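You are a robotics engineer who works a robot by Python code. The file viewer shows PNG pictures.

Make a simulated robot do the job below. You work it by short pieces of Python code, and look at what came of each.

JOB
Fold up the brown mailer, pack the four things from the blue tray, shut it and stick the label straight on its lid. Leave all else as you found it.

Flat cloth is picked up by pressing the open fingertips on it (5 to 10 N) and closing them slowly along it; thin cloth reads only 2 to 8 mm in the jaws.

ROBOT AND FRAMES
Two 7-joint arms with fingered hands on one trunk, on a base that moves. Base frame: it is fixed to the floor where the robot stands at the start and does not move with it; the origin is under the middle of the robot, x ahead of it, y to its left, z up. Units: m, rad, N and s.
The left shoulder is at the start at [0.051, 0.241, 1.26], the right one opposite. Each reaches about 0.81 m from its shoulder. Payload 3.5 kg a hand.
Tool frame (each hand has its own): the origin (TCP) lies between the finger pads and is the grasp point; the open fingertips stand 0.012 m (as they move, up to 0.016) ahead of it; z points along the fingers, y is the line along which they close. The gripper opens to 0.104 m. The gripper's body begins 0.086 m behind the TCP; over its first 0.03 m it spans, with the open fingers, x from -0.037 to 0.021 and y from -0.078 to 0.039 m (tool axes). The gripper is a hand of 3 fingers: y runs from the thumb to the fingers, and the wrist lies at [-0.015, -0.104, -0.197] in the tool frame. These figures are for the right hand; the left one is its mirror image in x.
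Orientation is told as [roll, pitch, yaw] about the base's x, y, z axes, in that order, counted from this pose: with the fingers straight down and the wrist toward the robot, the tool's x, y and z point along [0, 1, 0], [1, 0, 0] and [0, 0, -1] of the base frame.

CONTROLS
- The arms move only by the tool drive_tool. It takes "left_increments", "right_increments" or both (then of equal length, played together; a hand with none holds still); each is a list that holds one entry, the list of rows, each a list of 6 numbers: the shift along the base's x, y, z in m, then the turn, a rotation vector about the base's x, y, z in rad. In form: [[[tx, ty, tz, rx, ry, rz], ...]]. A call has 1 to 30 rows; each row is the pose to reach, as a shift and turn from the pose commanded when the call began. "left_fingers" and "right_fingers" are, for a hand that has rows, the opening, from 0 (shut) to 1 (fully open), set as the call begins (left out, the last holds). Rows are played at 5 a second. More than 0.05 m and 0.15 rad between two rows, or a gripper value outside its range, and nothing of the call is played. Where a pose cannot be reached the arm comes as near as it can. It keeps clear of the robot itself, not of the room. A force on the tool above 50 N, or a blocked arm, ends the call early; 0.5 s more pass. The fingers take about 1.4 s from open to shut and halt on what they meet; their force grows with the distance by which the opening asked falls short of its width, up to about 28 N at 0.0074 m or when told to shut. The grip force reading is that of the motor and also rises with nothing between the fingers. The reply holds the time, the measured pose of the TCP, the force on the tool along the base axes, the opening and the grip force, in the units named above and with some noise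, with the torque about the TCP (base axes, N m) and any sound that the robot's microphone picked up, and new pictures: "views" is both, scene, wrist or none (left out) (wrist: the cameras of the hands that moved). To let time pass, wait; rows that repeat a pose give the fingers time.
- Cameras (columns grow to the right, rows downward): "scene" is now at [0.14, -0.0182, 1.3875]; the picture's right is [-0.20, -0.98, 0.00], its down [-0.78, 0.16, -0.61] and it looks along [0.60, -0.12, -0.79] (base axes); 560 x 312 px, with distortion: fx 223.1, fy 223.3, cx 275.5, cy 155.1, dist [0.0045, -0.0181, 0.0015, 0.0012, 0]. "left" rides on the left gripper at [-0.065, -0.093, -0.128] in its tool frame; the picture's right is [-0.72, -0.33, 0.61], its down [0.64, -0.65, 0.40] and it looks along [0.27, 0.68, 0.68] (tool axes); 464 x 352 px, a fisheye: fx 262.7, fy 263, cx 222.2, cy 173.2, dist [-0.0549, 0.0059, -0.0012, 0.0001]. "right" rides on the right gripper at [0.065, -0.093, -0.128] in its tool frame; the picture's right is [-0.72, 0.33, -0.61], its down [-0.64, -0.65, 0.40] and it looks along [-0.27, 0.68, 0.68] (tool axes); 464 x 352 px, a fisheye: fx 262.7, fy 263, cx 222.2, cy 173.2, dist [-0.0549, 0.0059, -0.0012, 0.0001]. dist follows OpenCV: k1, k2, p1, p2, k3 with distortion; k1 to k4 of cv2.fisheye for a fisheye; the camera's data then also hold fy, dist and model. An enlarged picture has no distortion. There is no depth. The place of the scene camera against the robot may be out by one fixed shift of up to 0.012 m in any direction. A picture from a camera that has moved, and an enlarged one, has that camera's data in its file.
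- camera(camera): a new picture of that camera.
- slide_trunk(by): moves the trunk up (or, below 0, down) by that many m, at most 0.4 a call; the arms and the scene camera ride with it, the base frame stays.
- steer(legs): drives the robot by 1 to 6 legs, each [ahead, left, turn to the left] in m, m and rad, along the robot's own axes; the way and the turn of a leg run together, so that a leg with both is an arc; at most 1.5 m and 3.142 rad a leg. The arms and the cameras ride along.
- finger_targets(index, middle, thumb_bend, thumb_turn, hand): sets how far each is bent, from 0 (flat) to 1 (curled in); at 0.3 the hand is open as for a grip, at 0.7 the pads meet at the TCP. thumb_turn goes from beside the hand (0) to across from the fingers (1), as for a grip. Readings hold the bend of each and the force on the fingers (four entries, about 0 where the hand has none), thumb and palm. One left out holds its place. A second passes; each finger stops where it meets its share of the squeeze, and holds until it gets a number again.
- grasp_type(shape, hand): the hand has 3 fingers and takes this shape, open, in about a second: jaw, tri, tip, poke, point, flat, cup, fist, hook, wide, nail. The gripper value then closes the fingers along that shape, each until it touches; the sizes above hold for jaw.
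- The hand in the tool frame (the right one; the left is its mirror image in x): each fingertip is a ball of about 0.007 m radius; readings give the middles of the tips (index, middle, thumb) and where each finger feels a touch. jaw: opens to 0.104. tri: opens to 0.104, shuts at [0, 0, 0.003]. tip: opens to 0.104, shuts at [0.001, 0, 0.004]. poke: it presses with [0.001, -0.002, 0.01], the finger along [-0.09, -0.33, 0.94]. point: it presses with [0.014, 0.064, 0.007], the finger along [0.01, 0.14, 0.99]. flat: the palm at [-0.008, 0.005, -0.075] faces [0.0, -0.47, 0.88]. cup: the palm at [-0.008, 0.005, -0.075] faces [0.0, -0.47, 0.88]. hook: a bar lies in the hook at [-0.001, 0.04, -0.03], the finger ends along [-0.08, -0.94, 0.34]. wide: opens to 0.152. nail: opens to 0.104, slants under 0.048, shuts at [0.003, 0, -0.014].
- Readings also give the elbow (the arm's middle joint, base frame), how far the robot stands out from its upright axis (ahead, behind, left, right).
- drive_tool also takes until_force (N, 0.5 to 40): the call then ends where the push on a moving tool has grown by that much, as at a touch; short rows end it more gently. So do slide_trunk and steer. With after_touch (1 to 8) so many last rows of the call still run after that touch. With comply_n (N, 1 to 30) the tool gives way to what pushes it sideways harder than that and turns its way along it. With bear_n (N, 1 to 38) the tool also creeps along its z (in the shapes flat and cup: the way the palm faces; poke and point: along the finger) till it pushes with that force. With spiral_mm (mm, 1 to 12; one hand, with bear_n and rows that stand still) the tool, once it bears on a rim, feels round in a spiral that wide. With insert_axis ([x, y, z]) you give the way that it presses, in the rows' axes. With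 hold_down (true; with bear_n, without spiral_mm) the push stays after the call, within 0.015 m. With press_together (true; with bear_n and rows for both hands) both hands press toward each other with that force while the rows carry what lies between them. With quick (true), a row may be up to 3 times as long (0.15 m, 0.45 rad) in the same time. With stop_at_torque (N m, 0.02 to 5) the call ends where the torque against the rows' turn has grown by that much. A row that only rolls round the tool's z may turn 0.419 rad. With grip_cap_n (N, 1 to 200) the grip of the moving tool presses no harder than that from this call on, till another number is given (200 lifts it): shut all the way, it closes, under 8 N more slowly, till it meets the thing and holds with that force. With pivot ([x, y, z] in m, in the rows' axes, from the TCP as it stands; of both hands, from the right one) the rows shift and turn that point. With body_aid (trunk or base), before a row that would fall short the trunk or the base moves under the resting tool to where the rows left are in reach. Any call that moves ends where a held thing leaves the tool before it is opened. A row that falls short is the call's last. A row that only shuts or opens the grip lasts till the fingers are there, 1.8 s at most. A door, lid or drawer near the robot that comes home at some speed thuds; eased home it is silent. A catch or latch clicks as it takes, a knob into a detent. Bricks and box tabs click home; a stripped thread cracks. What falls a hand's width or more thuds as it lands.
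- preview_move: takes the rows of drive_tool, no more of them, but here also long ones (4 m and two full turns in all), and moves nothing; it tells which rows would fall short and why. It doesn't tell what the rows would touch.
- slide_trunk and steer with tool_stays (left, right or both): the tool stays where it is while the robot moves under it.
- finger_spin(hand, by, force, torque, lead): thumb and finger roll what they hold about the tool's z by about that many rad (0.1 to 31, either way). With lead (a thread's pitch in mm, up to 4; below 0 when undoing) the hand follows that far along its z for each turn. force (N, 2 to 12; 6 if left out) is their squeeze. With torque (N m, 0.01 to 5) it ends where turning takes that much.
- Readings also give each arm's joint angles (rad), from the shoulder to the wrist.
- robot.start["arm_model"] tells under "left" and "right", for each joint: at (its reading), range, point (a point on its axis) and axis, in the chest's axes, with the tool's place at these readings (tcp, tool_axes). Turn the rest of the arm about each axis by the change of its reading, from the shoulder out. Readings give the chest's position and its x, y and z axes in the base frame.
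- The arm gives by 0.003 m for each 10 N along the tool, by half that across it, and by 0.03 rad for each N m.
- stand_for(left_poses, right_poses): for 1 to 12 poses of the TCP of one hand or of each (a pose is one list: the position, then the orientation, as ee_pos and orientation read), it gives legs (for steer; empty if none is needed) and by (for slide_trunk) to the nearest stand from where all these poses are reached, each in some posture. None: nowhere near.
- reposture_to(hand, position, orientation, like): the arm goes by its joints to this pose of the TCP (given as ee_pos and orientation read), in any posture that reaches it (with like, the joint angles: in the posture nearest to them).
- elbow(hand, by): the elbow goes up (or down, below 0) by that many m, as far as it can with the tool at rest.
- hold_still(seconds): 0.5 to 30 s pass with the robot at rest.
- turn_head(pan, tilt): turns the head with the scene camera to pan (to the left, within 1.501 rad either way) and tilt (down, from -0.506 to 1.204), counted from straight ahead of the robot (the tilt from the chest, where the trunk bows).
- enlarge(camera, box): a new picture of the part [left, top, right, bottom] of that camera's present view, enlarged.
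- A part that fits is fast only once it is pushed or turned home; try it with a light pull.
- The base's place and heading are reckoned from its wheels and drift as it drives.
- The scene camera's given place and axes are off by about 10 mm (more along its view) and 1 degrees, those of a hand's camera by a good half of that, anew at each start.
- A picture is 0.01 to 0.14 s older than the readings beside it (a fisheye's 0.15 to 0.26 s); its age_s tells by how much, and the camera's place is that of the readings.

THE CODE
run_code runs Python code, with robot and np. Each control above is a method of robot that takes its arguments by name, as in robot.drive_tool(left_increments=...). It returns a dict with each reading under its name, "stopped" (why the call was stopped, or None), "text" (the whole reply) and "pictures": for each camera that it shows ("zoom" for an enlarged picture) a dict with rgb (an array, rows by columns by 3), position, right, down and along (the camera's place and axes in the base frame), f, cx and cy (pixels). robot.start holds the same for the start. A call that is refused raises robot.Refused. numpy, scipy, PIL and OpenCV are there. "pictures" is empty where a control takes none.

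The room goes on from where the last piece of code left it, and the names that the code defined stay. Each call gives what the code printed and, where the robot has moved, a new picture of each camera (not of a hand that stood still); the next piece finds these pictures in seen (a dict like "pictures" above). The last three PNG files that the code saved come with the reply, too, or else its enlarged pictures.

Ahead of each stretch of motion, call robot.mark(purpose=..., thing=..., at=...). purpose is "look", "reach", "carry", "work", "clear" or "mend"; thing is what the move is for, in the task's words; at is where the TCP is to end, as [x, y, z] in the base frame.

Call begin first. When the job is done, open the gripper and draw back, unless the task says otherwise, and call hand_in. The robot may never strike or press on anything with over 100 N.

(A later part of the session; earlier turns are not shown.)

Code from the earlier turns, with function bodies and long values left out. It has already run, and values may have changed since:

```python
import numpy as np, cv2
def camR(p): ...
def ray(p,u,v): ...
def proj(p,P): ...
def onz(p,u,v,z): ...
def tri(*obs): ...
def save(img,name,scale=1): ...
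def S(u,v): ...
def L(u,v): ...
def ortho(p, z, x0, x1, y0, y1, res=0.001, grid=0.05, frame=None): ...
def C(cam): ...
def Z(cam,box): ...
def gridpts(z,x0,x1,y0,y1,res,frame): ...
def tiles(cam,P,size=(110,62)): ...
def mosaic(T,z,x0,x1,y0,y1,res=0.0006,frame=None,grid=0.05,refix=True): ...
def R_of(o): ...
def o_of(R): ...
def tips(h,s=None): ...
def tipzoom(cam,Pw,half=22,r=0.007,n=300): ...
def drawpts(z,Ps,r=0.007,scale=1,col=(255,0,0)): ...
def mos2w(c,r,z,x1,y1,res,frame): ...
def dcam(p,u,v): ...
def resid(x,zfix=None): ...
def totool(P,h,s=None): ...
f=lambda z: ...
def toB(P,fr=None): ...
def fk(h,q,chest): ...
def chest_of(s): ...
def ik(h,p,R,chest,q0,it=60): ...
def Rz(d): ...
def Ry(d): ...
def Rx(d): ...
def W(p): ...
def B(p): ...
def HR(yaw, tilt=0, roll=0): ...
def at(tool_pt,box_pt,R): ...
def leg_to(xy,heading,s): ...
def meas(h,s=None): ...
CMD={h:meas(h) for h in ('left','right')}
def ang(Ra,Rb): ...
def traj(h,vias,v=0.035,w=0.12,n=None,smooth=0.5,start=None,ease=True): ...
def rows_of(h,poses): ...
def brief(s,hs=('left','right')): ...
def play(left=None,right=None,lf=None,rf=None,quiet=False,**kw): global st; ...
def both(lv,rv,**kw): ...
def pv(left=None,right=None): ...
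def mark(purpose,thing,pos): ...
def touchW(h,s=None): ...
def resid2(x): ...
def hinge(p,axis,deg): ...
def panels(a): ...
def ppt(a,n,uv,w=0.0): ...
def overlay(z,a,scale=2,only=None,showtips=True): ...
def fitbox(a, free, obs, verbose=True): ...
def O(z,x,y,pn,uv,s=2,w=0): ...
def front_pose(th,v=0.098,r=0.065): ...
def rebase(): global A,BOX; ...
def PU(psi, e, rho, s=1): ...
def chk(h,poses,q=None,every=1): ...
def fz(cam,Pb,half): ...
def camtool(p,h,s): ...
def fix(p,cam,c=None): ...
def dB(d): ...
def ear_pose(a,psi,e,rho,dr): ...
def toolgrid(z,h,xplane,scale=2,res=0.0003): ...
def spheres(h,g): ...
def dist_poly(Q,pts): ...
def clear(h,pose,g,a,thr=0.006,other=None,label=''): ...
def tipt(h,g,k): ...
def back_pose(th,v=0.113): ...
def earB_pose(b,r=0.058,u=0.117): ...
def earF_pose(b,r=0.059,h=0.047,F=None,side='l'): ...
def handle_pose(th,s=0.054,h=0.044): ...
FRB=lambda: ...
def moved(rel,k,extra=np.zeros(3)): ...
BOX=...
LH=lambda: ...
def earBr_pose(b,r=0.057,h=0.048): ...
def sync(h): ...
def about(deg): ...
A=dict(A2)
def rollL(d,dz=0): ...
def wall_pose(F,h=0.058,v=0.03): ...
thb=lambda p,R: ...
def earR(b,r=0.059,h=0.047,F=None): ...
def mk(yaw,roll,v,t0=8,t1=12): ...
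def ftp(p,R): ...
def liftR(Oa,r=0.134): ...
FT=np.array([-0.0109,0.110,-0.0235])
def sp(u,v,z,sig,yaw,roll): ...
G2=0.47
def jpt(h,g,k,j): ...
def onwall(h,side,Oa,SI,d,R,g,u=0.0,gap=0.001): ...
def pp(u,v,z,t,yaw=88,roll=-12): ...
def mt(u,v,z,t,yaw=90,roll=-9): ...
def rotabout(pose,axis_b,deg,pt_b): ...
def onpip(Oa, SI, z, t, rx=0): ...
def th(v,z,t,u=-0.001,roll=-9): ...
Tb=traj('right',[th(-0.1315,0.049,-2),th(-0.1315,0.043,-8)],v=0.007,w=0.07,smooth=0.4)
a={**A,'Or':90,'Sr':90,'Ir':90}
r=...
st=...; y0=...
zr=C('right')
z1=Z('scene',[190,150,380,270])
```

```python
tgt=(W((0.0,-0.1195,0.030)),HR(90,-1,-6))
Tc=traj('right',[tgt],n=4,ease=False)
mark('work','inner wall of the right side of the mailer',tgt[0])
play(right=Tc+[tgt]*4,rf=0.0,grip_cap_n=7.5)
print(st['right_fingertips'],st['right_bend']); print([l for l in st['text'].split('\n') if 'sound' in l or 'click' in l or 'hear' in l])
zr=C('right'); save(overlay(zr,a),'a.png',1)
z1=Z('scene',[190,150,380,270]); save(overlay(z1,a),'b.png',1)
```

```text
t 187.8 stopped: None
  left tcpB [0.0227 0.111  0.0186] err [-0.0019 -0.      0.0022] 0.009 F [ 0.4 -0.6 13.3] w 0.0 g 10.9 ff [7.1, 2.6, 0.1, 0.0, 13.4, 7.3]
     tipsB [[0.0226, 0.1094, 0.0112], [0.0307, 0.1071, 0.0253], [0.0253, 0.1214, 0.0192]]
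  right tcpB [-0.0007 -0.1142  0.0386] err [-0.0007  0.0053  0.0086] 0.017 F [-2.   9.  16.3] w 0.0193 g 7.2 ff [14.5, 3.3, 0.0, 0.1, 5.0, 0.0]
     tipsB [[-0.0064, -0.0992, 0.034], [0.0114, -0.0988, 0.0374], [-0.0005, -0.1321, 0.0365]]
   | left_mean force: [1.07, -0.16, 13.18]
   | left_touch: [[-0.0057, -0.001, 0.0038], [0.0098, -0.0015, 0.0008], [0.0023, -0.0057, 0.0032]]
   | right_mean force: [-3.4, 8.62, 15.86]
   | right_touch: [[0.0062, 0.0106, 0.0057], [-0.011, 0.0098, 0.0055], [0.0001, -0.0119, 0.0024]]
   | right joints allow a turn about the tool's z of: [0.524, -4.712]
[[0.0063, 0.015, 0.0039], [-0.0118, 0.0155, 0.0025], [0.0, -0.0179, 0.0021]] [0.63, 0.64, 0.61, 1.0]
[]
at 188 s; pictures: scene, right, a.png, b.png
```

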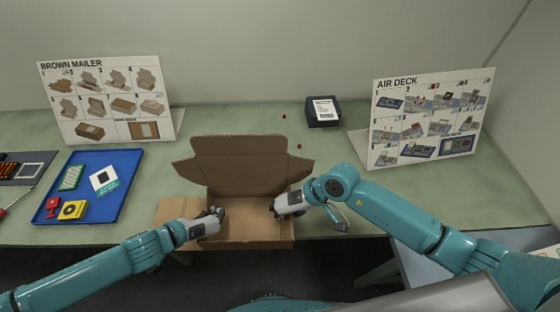

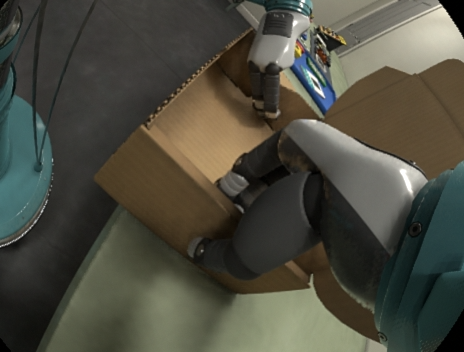

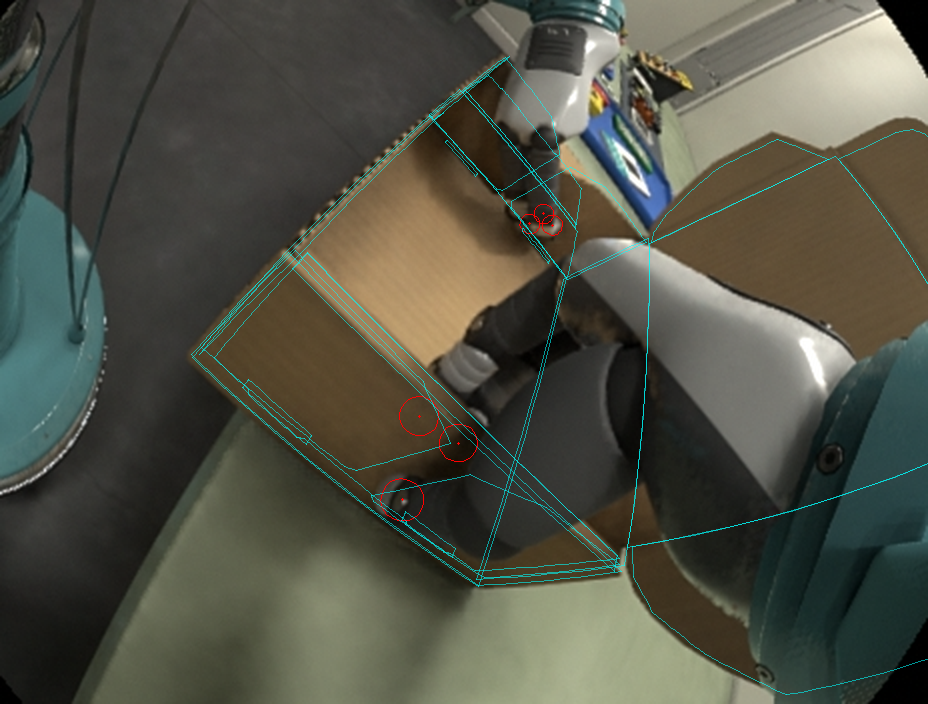

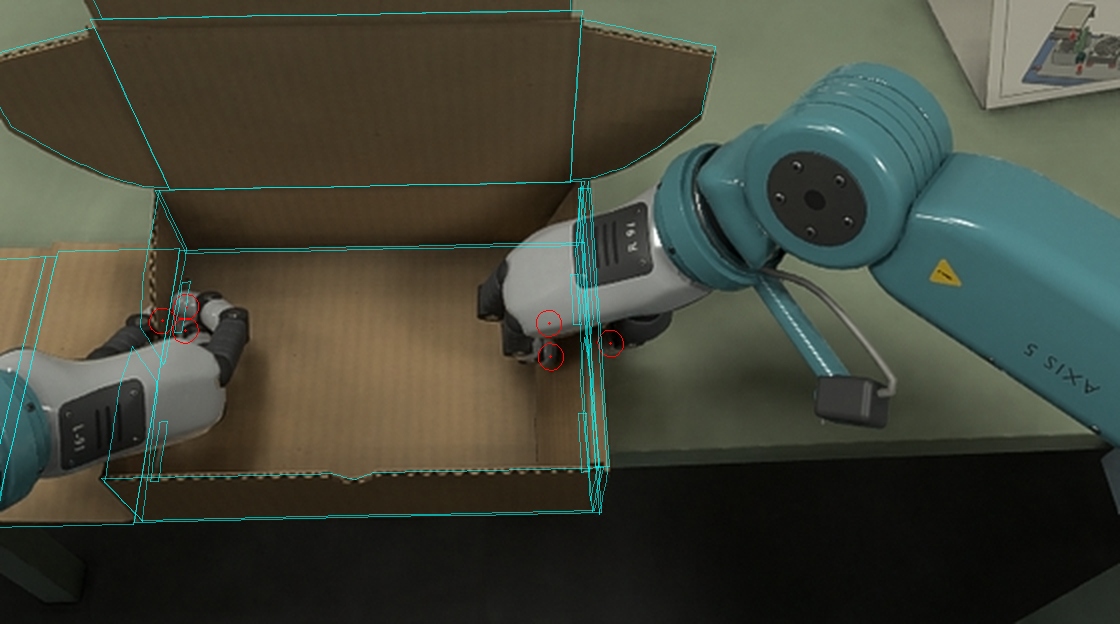

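```python
def snd(): print('SOUND:',[l for l in st['text'].split('\n') if any(w in l.lower() for w in ('sound','click','hear','thud','crack'))])
def rel(h,d,n=3,still=0):
    p,R=CMD[h]; dv=Rz(BOX['yaw'])@np.array(d,float)
    return [(p+dv*k/n,R) for k in range(1,n+1)]+[(p+dv,R)]*still
play(right=rel('right',(0,0.001,0.009),3,2),grip_cap_n=200); snd()
print(st['right_fingertips'],st['right_bend'])
zr=C('right'); save(overlay(zr,a),'a.png',1)
z1=Z('scene',[190,150,380,270]); save(overlay(z1,a),'b.png',1)
```

```text
t 188.9 stopped: None
  left tcpB [0.0231 0.1102 0.0186] err [-0.0016 -0.0008  0.0022] 0.007 F [ 1.1 -1.1 13. ] w 0.0 g 11.0 ff [7.0, 2.9, 0.0, 0.0, 13.5, 8.3]
     tipsB [[0.0229, 0.1086, 0.0112], [0.031, 0.1063, 0.0253], [0.0256, 0.1206, 0.0192]]
  right tcpB [-0.0012 -0.1158  0.0394] err [-0.0011 -0.0013 -0.0033] 0.012 F [-1.6  5.2  0.1] w 0.0159 g 28.1 ff [20.1, 8.2, 0.0, 0.0, 21.9, 0.1]
     tipsB [[-0.003, -0.103, 0.0351], [0.0108, -0.1021, 0.0371], [0.0007, -0.131, 0.0381]]
   | left_mean force: [0.49, -1.29, 12.33]
   | left_touch: [[-0.0056, -0.0012, 0.004], [0.0096, -0.002, 0.0007], [0.0038, -0.0053, 0.0032]]
   | right_mean force: [-2.79, 4.58, 0.39]
   | right_touch: [[0.0018, 0.0099, 0.0051], [-0.0097, 0.0098, 0.0056], [-0.0004, -0.0122, 0.0025]]
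   | right joints allow a turn about the tool's z of: [0.524, -4.712]
SOUND: []
[[0.0022, 0.0129, 0.004], [-0.0117, 0.0137, 0.0034], [-0.0017, -0.0152, 0.0016]] [0.65, 0.66, 0.62, 1.0]
at 189 s; pictures: scene, right, a.png, b.png
```

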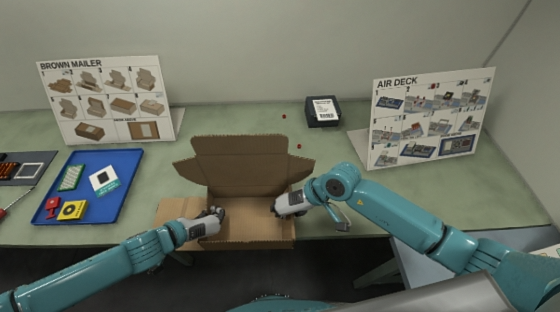

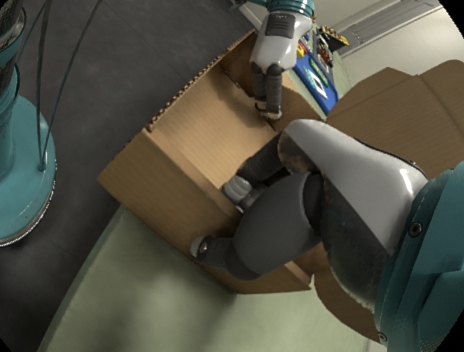

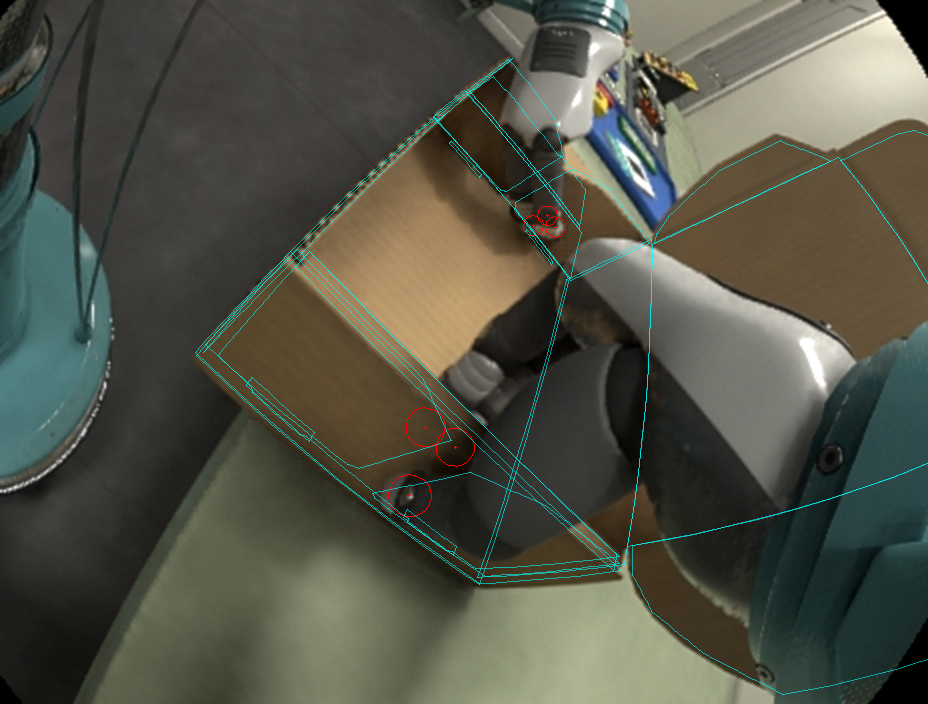

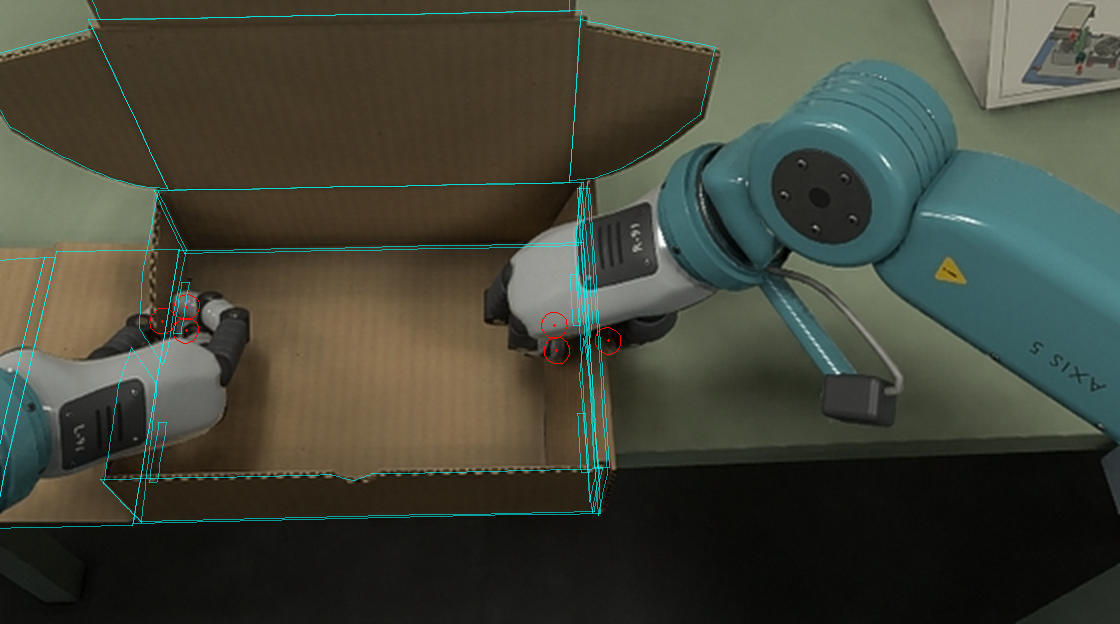

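```python
zb=Z('scene',[270,195,310,245]); save(zb['rgb'],'a.png',2); save(overlay(zb,a),'b.png',1)
z2=fz('right',(-0.075,-0.12,0.075),30); save(z2['rgb'],'c.png',2)
```

```text
at 189 s; pictures: a.png, b.png, c.png
```

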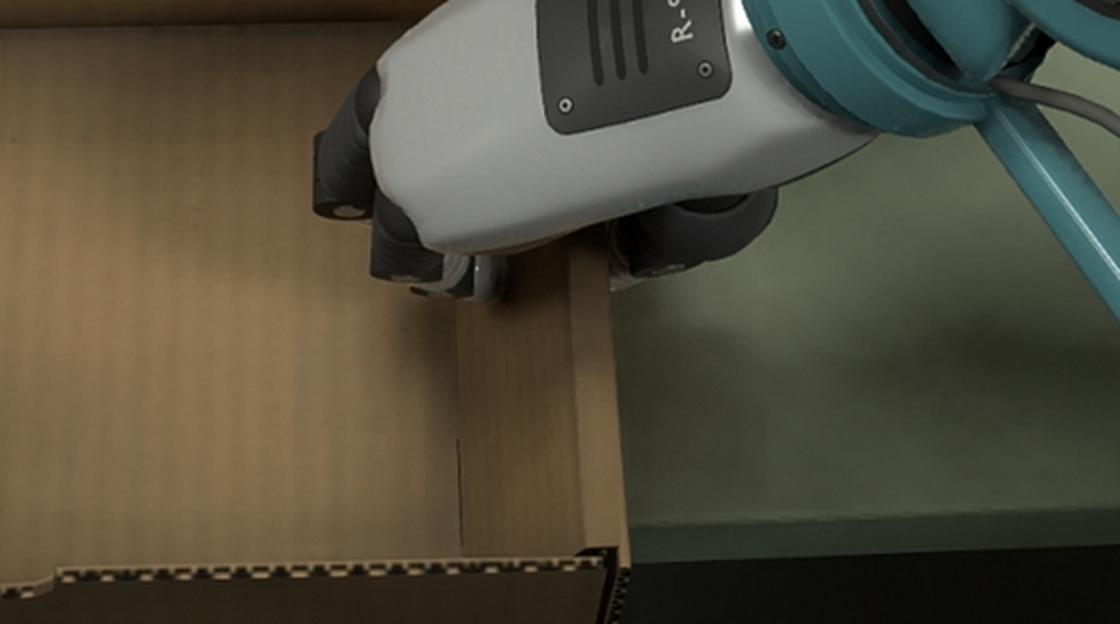

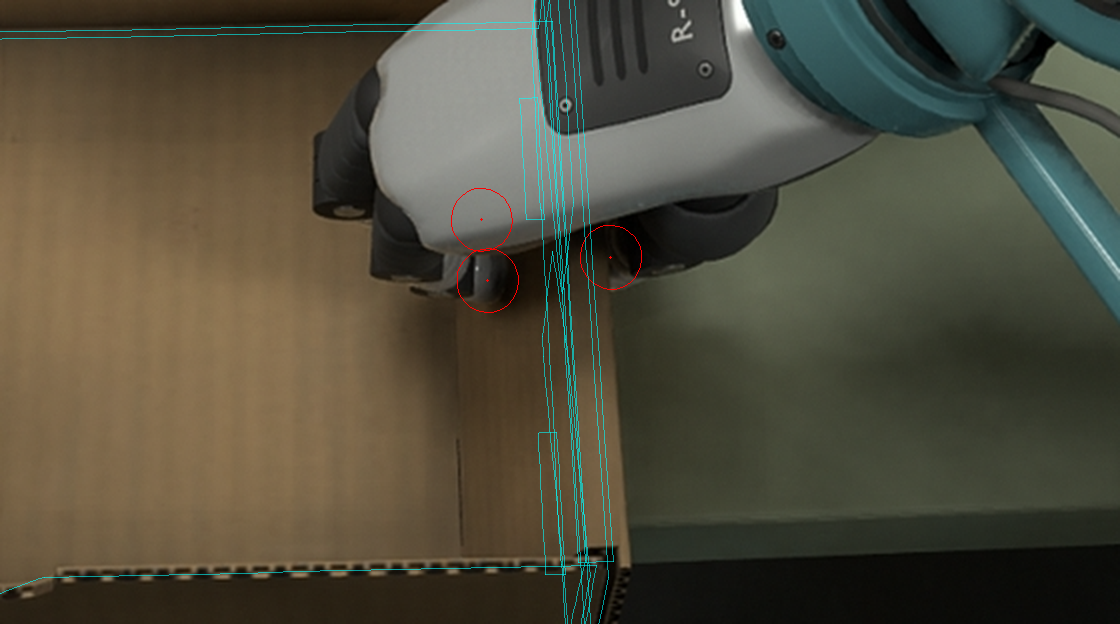

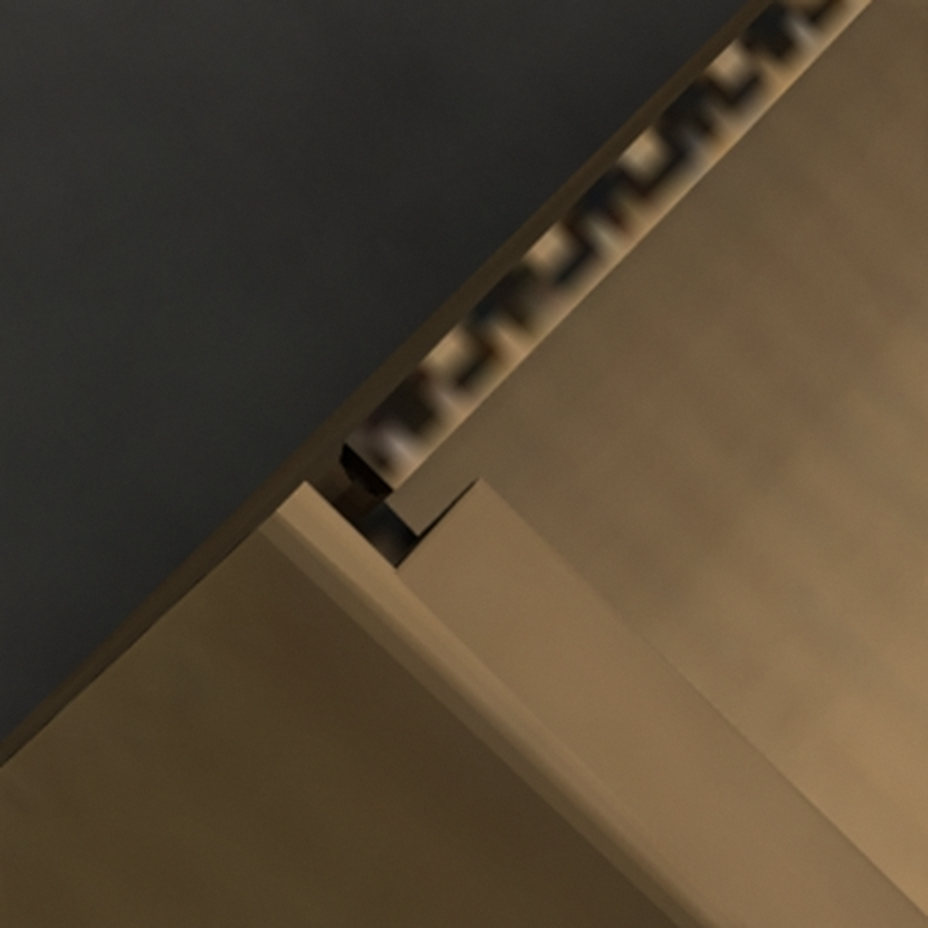

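```python
sync('right')
Tr=[rotabout(CMD['right'],(1,0,0),d,(0,-0.1237,0.038)) for d in (2,5,8,11,14,16)]
mark('work','inner wall of the right side of the mailer',Tr[-1][0])
play(right=Tr+[Tr[-1]]); snd()
print(st['right_fingertips'],st['right_bend'],st['right_wrist_torque'])
zb=Z('scene',[270,195,310,245]); save(overlay(zb,a),'a.png',1)
z2=fz('right',(-0.075,-0.12,0.075),30); save(z2['rgb'],'c.png',1)
```

```text
t 190.5 stopped: None
  left tcpB [0.0249 0.1095 0.018 ] err [ 0.0003 -0.0016  0.0016] 0.007 F [-0.1 -1.  12.3] w 0.0 g 11.3 ff [7.3, 2.1, 0.0, 0.1, 12.9, 7.6]
     tipsB [[0.0247, 0.1078, 0.0106], [0.0329, 0.1055, 0.0247], [0.0275, 0.1198, 0.0186]]
  right tcpB [ 0.0008 -0.1211  0.0402] err [ 0.0017 -0.0038 -0.001 ] 0.021 F [-0.5 -3.4  0.6] w 0.009 g 28.4 ff [14.9, 6.9, 0.0, 0.1, 24.8, 0.0]
     tipsB [[-0.0034, -0.1132, 0.0385], [0.0119, -0.112, 0.0407], [0.0011, -0.1321, 0.0363]]
   | left_touch: [[-0.0066, -0.0015, 0.0042], [0.0105, -0.0031, 0.0014], [0.002, -0.0046, 0.0033]]
   | right_touch: [[0.0052, 0.0026, 0.0014], [-0.0115, 0.0041, 0.0009], [0.0002, -0.0066, 0.0024]]
   | right joints allow a turn about the tool's z of: [1.047, -4.363]
SOUND: []
[[0.0046, 0.0072, 0.0032], [-0.0108, 0.009, 0.0031], [-0.0003, -0.0116, 0.001]] [0.7, 0.7, 0.64, 1.0] [-0.15, -0.03, 0.01]
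at 191 s; pictures: scene, right, a.png, c.png
```

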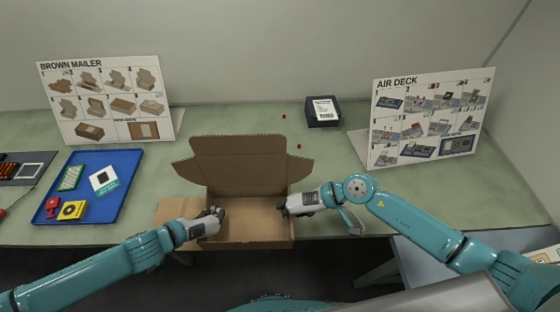

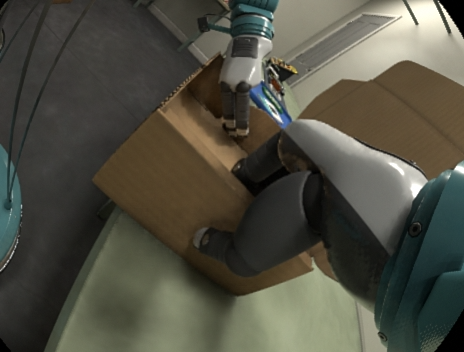

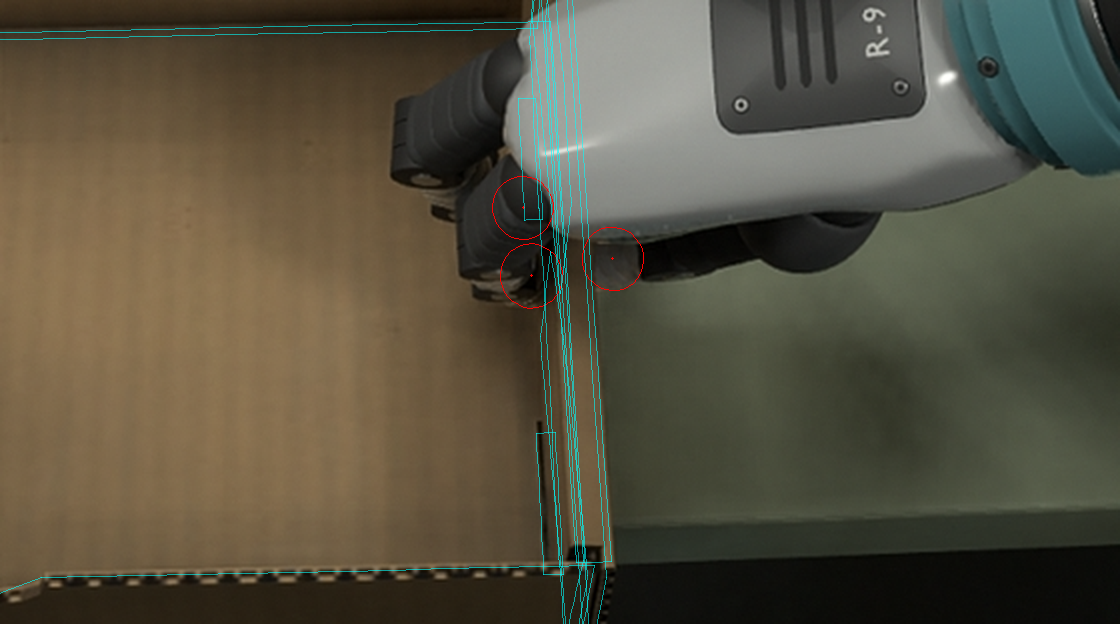

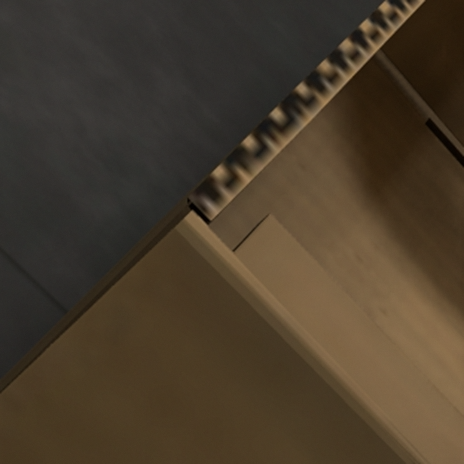

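```python
Tr=[]
for k,d in enumerate((-2,-5,-8,-11,-14,-16)):
    ps=rotabout(CMD['right'],(1,0,0),d,(0,-0.1237,0.038)); Tr.append((ps[0]+Rz(BOX['yaw'])@np.array([0,-0.001,-0.004])*(k+1)/6,ps[1]))
play(right=Tr+[Tr[-1]]); snd()
print(st['right_fingertips'],st['right_bend'],st['right_wrist_torque'])
zb=Z('scene',[270,195,310,245]); save(overlay(zb,a),'a.png',1)
z2=fz('right',(-0.075,-0.12,0.075),30); save(z2['rgb'],'c.png',1)
```

```text
t 192.3 stopped: None
  left tcpB [0.0248 0.1095 0.018 ] err [ 0.0002 -0.0016  0.0016] 0.007 F [ 1.1 -0.7 12.6] w 0.0 g 11.2 ff [7.1, 2.3, 0.0, 0.0, 12.8, 7.8]
     tipsB [[0.0246, 0.1078, 0.0106], [0.0328, 0.1055, 0.0247], [0.0274, 0.1198, 0.0186]]
  right tcpB [ 0.0004 -0.1186  0.0381] err [ 0.0013 -0.001   0.0028] 0.012 F [ 0.  -1.   6.4] w 0.0096 g 27.6 ff [16.0, 6.9, 0.0, 0.0, 24.3, 0.0]
     tipsB [[-0.0047, -0.1127, 0.0347], [0.0102, -0.1122, 0.0385], [0.0003, -0.131, 0.0376]]
   | left_touch: [[-0.0058, -0.0009, 0.0034], [0.0109, -0.0029, 0.0017], [0.0016, -0.0051, 0.0035]]
   | right_touch: [[0.006, 0.0025, 0.0029], [-0.0114, 0.0022, 0.0021], [0.0, -0.0075, 0.001]]
   | right joints allow a turn about the tool's z of: [0.524, -4.712]
SOUND: []
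[[0.0054, 0.0059, 0.0028], [-0.0098, 0.0064, 0.0006], [0.0001, -0.0124, 0.0007]] [0.71, 0.71, 0.64, 1.0] [0.04, -0.01, 0.01]
at 192 s; pictures: scene, right, a.png, c.png
```

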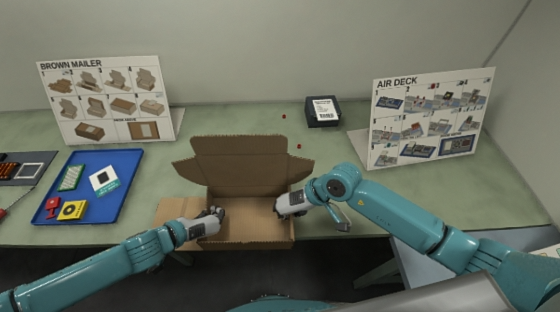

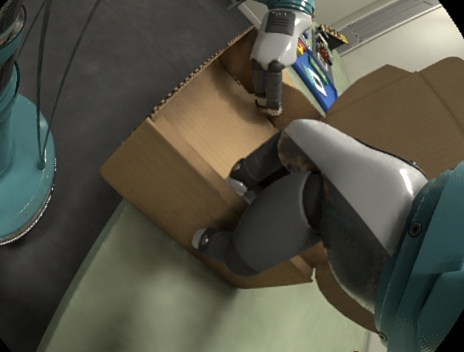

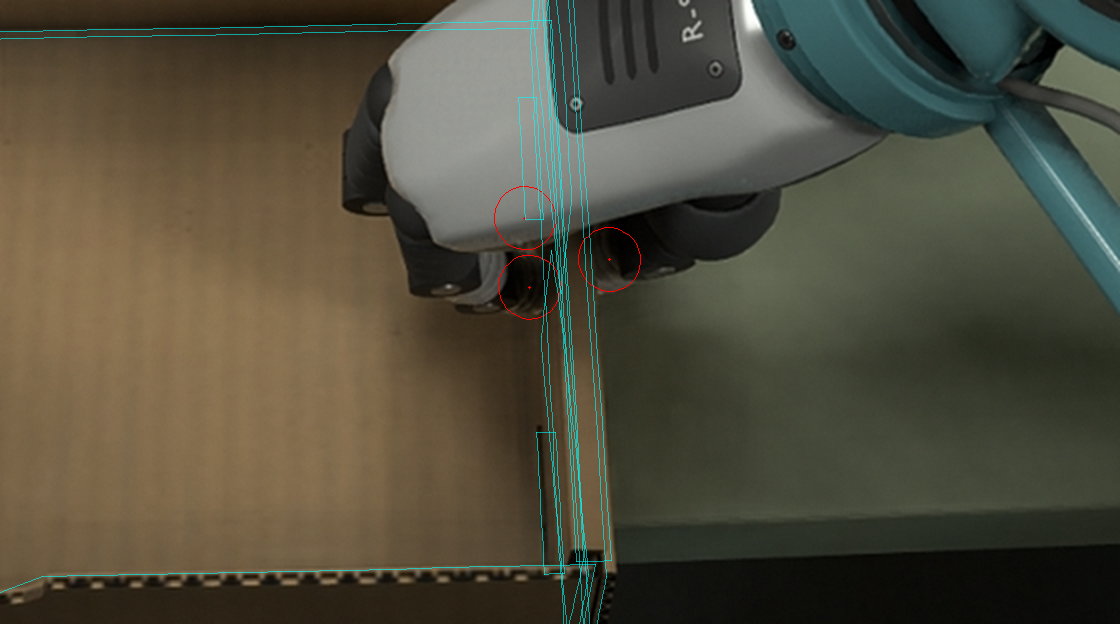

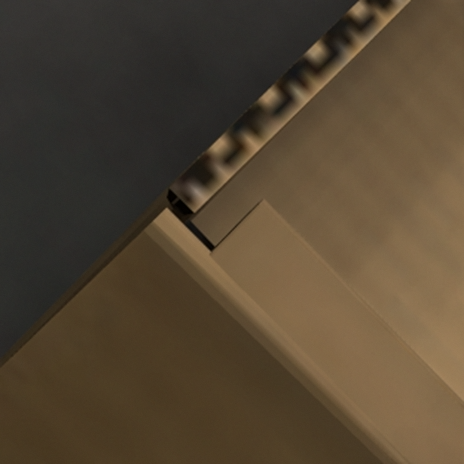

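```python
print(st['text'])
zb=Z('scene',[283,218,303,240]); save(zb['rgb'],'a.png',2)
zl=C('left'); save(zl['rgb'],'b.png',2)
```

```text
t: 192.3
left_ee_pos: [0.5857, 0.0588, 0.82]
left_orientation: [0.867, 0.079, -1.273]
left_contact_force: [1.2, -0.4, 12.6]
left_wrist_torque: [-0.05, 0.59, 0.15]
left_gripper_width: 0.0
left_grip_force: 11.2
left_shape: jaw
left_bend: [0.71, 0.72, 0.7, 1.0]
left_finger forces: [7.1, 2.3, 0.0, 0.0, 12.8, 7.8]
left_fingertips: [[-0.0057, 0.0022, 0.0045], [0.0104, 0.0038, 0.0014], [0.0018, -0.0102, 0.0025]]
left_touch: [[-0.0058, -0.0009, 0.0034], [0.0109, -0.0029, 0.0017], [0.0016, -0.0051, 0.0035]]
left_joint angles: [0.475, 0.705, -1.316, 1.621, -0.009, -0.197, -0.428]
left_elbow: [0.218, 0.2281, 1.1066]
right_ee_pos: [0.6181, -0.1683, 0.8401]
right_orientation: [-0.109, 0.013, 1.815]
right_contact_force: [0.3, -1.0, 6.4]
right_wrist_torque: [0.04, -0.01, 0.01]
right_gripper_width: 0.0096
right_grip_force: 27.6
right_shape: jaw
right_bend: [0.71, 0.71, 0.64, 1.0]
right_finger forces: [16.0, 6.9, 0.0, 0.0, 24.3, 0.0]
right_fingertips: [[0.0054, 0.0059, 0.0028], [-0.0098, 0.0064, 0.0006], [0.0001, -0.0124, 0.0007]]
right_touch: [[0.006, 0.0025, 0.0029], [-0.0114, 0.0022, 0.0021], [0.0, -0.0075, 0.001]]
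right_joint angles: [0.204, 0.531, -0.672, 1.777, -2.251, 1.028, 2.288]
right_elbow: [0.5035, -0.5125, 1.0684]
right joints allow a turn about the tool's z of: [0.524, -4.712]
trunk travel left (down, up): [-0.425, 0.329]
robot x, y, heading: [0.2517, -0.2089, 0.426]
stands out: [0.434, 0.24, 0.486, 0.454]
chest position: [0.2675, -0.2047, 1.3305]
chest axes: [[0.909, 0.4139, -0.0486], [-0.4144, 0.9101, 0.0003], [0.0444, 0.0199, 0.9988]]
head pan, tilt: [-0.201, 0.915]
at 192 s; pictures: a.png, b.png
```

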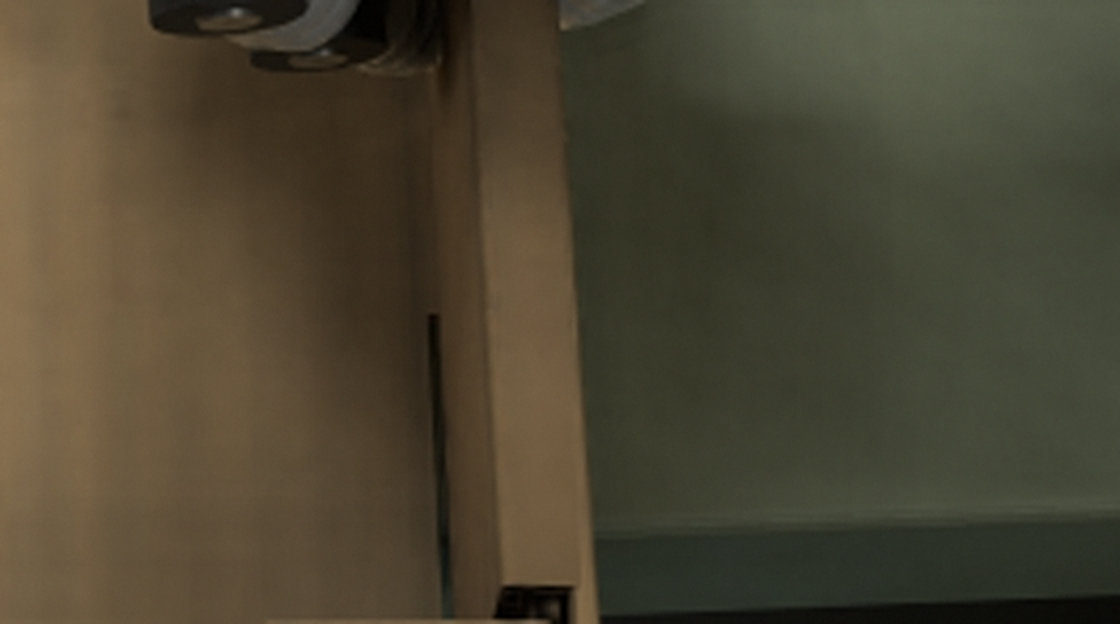

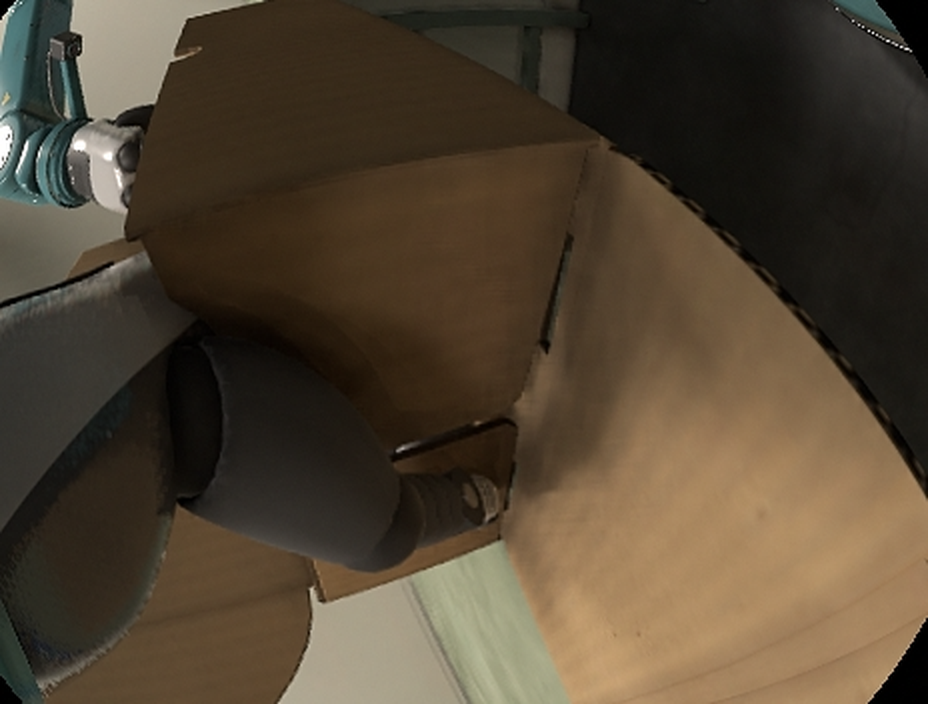

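```python
Tr=[]
for k in range(1,6):
    ps=rotabout(CMD['right'],(1,0,0),-1.2*k,(0,-0.1237,0.038)); Tr.append((ps[0]+np.array([0,0,-0.0075])*k/5,ps[1]))
keep=Tr[-1]
play(right=Tr+[Tr[-1]]); snd(); CMD['right']=keep if not st['stopped'] else CMD['right']
print(st['right_fingertips'],st['right_bend'],st['right_wrist_torque'])
zb=Z('scene',[283,218,303,240]); save(zb['rgb'],'a.png',1)
z2=fz('right',(-0.075,-0.12,0.075),30); save(z2['rgb'],'c.png',1)
```

```text
t 193.8 stopped: None
  left tcpB [0.0248 0.1097 0.018 ] err [ 0.0001 -0.0014  0.0016] 0.007 F [ 1.3 -0.7 13.5] w 0.0 g 11.0 ff [7.4, 2.3, 0.0, 0.0, 13.7, 7.9]
     tipsB [[0.0246, 0.1081, 0.0106], [0.034, 0.1067, 0.0252], [0.0273, 0.12, 0.0186]]
  right tcpB [ 0.0005 -0.1171  0.0362] err [0.0014 0.0009 0.009 ] 0.010 F [-1.  -1.5 19.3] w 0.0102 g 28.3 ff [19.8, 5.0, 0.1, 0.1, 26.9, 0.0]
     tipsB [[-0.0042, -0.1125, 0.0334], [0.0105, -0.1112, 0.0367], [0.001, -0.1307, 0.0367]]
   | left_touch: [[-0.0061, -0.0008, 0.0033], [0.011, -0.002, 0.0017], [0.0025, -0.005, 0.0027]]
   | right_touch: [[0.0051, 0.001, 0.0019], [-0.0104, 0.0014, 0.0007], [0.0002, -0.0097, 0.0009]]
   | right joints allow a turn about the tool's z of: [0.524, -4.887]
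   | heard: click, click
SOUND: ['heard: click, click']
[[0.0049, 0.0049, 0.0017], [-0.0101, 0.0058, 0.0], [-0.0005, -0.0136, 0.0011]] [0.71, 0.71, 0.63, 1.0] [-0.04, 0.04, -0.07]
at 194 s; pictures: scene, right, a.png, c.png
```

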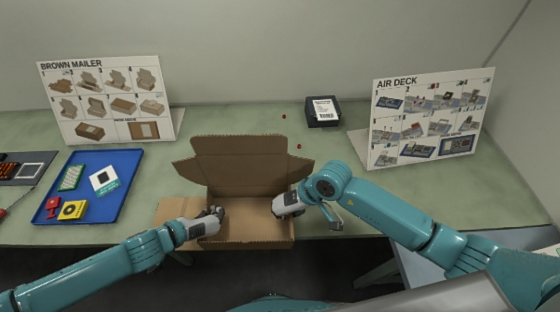

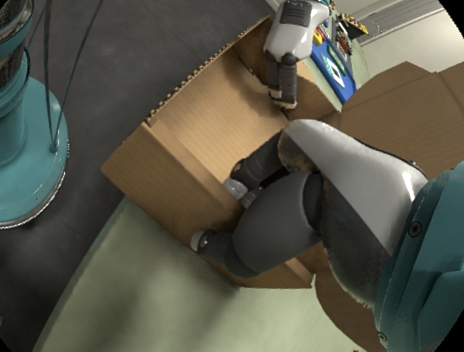

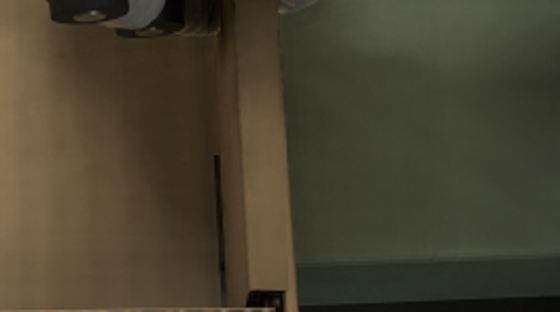

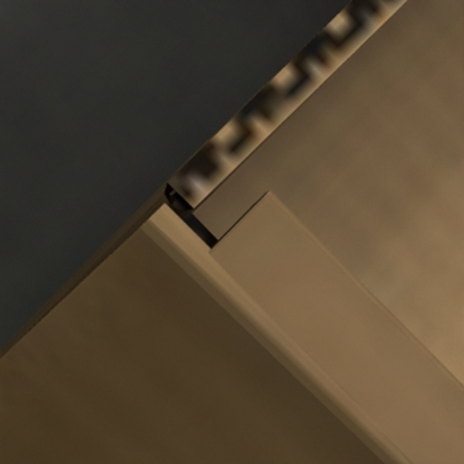

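```python
zs=C('scene')
for px in [(213,447),(288,297),(148,298),(62,447)]: print('tray',B(onz(zs,px[0]/2,px[1]/2,0.815)).round(3))
z1=Z('scene',[140,150,330,270]); A.update(Or=90,Sr=90,Ir=90,Ol=4,eFl=92,eBl=95); save(overlay(z1,A),'a.png',1)
FTl=FT*[-1,1,1]
def ftl(p,R): return (at(FTl,p,R),R)
preL=ftl((-0.100,0.268,-0.020),HR(-18,15,3))
p0,R0_=CMD['left']; dv=lambda d:Rz(BOX['yaw'])@np.array(d,float)
v1=[(p0+dv((-0.003,0,0.008)),R0_),(p0+dv((-0.022,0.004,0.05)),HR(-85,-3,42)),(W((-0.03,0.135,0.112)),HR(-75,2,32)),(W((-0.10,0.21,0.10)),HR(-48,9,17)),(W((-0.165,0.265,0.04)),HR(-26,14,6)),preL]
T3=traj('left',v1,v=[0.007,0.03,0.04,0.04,0.04,0.04],w=0.135,smooth=0.5); print(len(T3))
for i,ps in enumerate(T3): 
    if B(ps[0])[2]>0.03 or i<3: clear('left',ps,min(G2,0.14*(i+1)),A,thr=0.006,label=str(i)+str(B(ps[0]).round(3)))
r=pv(left=T3); chk('left',T3,every=5)
```

```text
tray [-0.003  0.417  0.013]
tray [0.278 0.4   0.013]
tray [0.283 0.666 0.013]
tray [-0.002  0.654  0.013]
16
0[0.023 0.111 0.02 ] {'palm|eFl': -3, 'palm|F': -1, 't_tip|eBl': 2, 't_dist|eBl': 3, 't_mid|eFl': 4, 'i_tip|base': 5, 't_prox|eFl': 5}
1[0.018 0.112 0.032] {}
2[0.007 0.115 0.056] {}
3[-0.009  0.122  0.082] {}
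4[-0.027  0.134  0.104] {}
5[-0.045  0.151  0.109] {}
6[-0.063  0.17   0.106] {}
7[-0.081  0.189  0.103] {}
8[-0.099  0.208  0.098] {}
9[-0.118  0.225  0.083] {}
10[-0.138  0.242  0.065] {}
11[-0.157  0.258  0.045] {}
PREVIEW 16 rows: every row is in reach
left fingertips at the last pose, as now bent (base frame): [[0.326, 0.174, 0.725], [0.326, 0.191, 0.728], [0.314, 0.183, 0.723]]
0 0.0000 [ 0.48  0.71 -1.32  1.63 -0.01 -0.21 -0.43] elb [-0.3   0.37  0.31] wr [-0.122  0.196  0.167] cam [-0.121  0.194  0.06 ]
5 0.0000 [ 0.54  1.06 -1.3   2.14  0.34 -0.49 -0.14] elb [-0.33  0.44  0.38] wr [-0.162  0.234  0.282] cam [-0.19   0.205  0.183]
10 0.0001 [-0.37  1.2  -0.59  2.1  -0.3  -0.23  0.79] elb [-0.45  0.44  0.4 ] wr [-0.266  0.311  0.235] cam [-0.283  0.241  0.156]
15 0.0000 [-0.55  0.65 -0.23  1.47 -0.52  0.25  0.81] elb [-0.52  0.33  0.31] wr [-0.34   0.344  0.092] cam [-0.336  0.262  0.024]
at 194 s; pictures: scene, a.png
```

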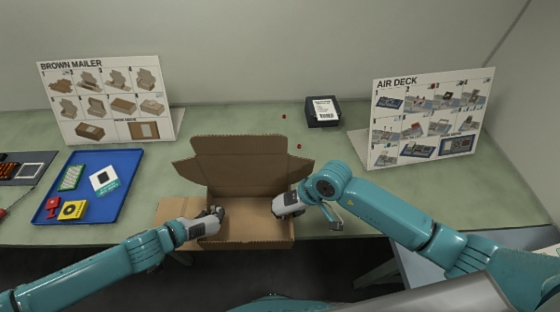

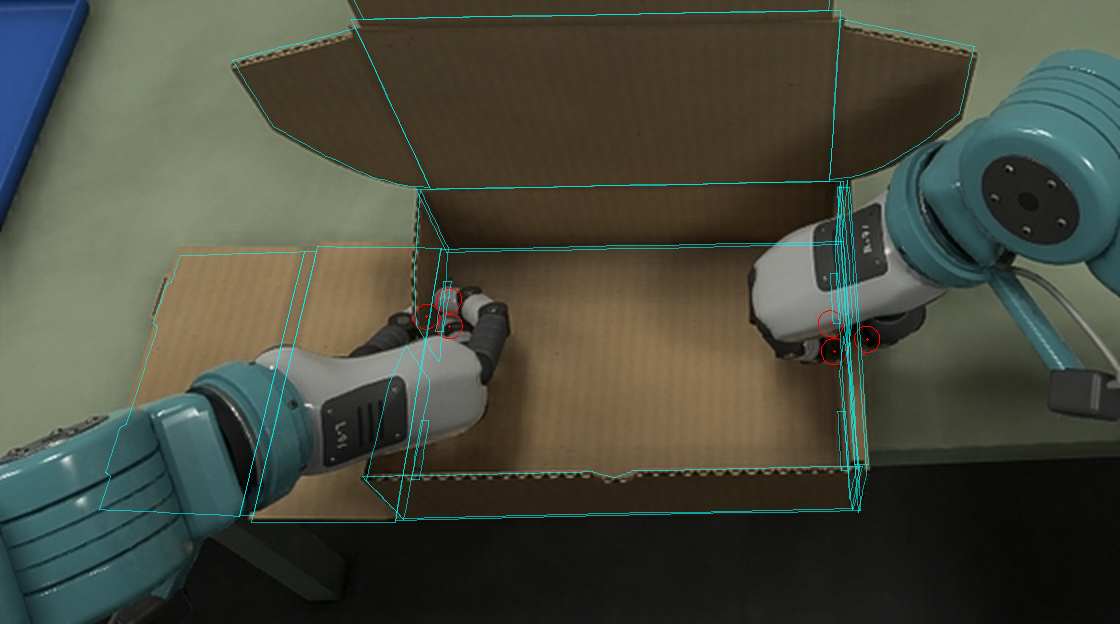

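```python
mark('reach','left side flap of the mailer',preL[0])
play(left=[CMD['left']]+T3,lf=G2,grip_cap_n=200); snd()
if not st['stopped']:
    st=robot.finger_targets(index=0.0,middle=0.0,hand='left'); brief(st,['left','right']); print(st['left_fingertips'],st['left_bend'])
zl=C('left'); save(overlay(zl,A),'a.png',1)
z1=Z('scene',[140,150,330,270]); save(overlay(z1,A),'b.png',1)
zr=C('right'); save(overlay(zr,A),'c.png',1)
```

```text
t 200.3 stopped: None
  left tcpB [-0.2004  0.292  -0.0743] err [-0.0026  0.0008 -0.0026] 0.015 F [ 0.1 -0.4  0.2] w 0.0471 g 0.1 ff [0.0, 0.0, 0.0, 0.0, 0.1, 0.0]
     tipsB [[-0.1734, 0.2765, -0.0706], [-0.1661, 0.2919, -0.0683], [-0.2292, 0.3019, -0.0858]]
  right tcpB [ 0.0008 -0.1169  0.0358] err [0.0018 0.0011 0.0086] 0.009 F [-1.7 -0.8 18.4] w 0.0102 g 28.1 ff [19.6, 5.5, 0.0, 0.0, 26.4, 0.0]
     tipsB [[-0.0039, -0.1122, 0.033], [0.0112, -0.112, 0.0367], [0.0014, -0.1305, 0.0363]]
   | right_touch: [[0.0058, 0.0004, 0.002], [-0.0105, 0.0, 0.0012], [0.0005, -0.0086, 0.0011]]
   | left joints allow a turn about the tool's z of: [4.363, -1.047]
SOUND: []
t 201.6 stopped: None
  left tcpB [-0.2003  0.2919 -0.0743] err [-0.0015  0.0004 -0.0016] 0.008 F [0.3 0.3 0.5] w 0.1043 g 0.1 ff [0.0, 0.0, 0.0, 0.0, 0.0, 0.0]
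     tipsB [[-0.1294, 0.2561, -0.0403], [-0.1148, 0.2727, -0.0384], [-0.2299, 0.3025, -0.086]]
  right tcpB [ 0.0008 -0.1169  0.0358] err [0.0018 0.0011 0.0086] 0.009 F [-1.2 -0.5 17.7] w 0.0102 g 28.4 ff [19.7, 5.5, 0.0, 0.0, 26.3, 0.0]
     tipsB [[-0.0039, -0.1122, 0.033], [0.0112, -0.112, 0.0367], [0.0014, -0.1305, 0.0363]]
   | left_mean force: [-0.03, -0.26, 0.12]
   | right_mean force: [-1.51, -1.31, 18.5]
   | right_touch: [[0.0054, 0.0014, 0.0022], [-0.0113, 0.0013, 0.0012], [0.0004, -0.0093, 0.0013]]
[[-0.0099, 0.0849, -0.0126], [0.0105, 0.0935, -0.0108], [0.0002, -0.0334, 0.0029]] [0.09, 0.09, 0.42, 1.0]
at 202 s; pictures: scene, left, a.png, b.png, c.png
```

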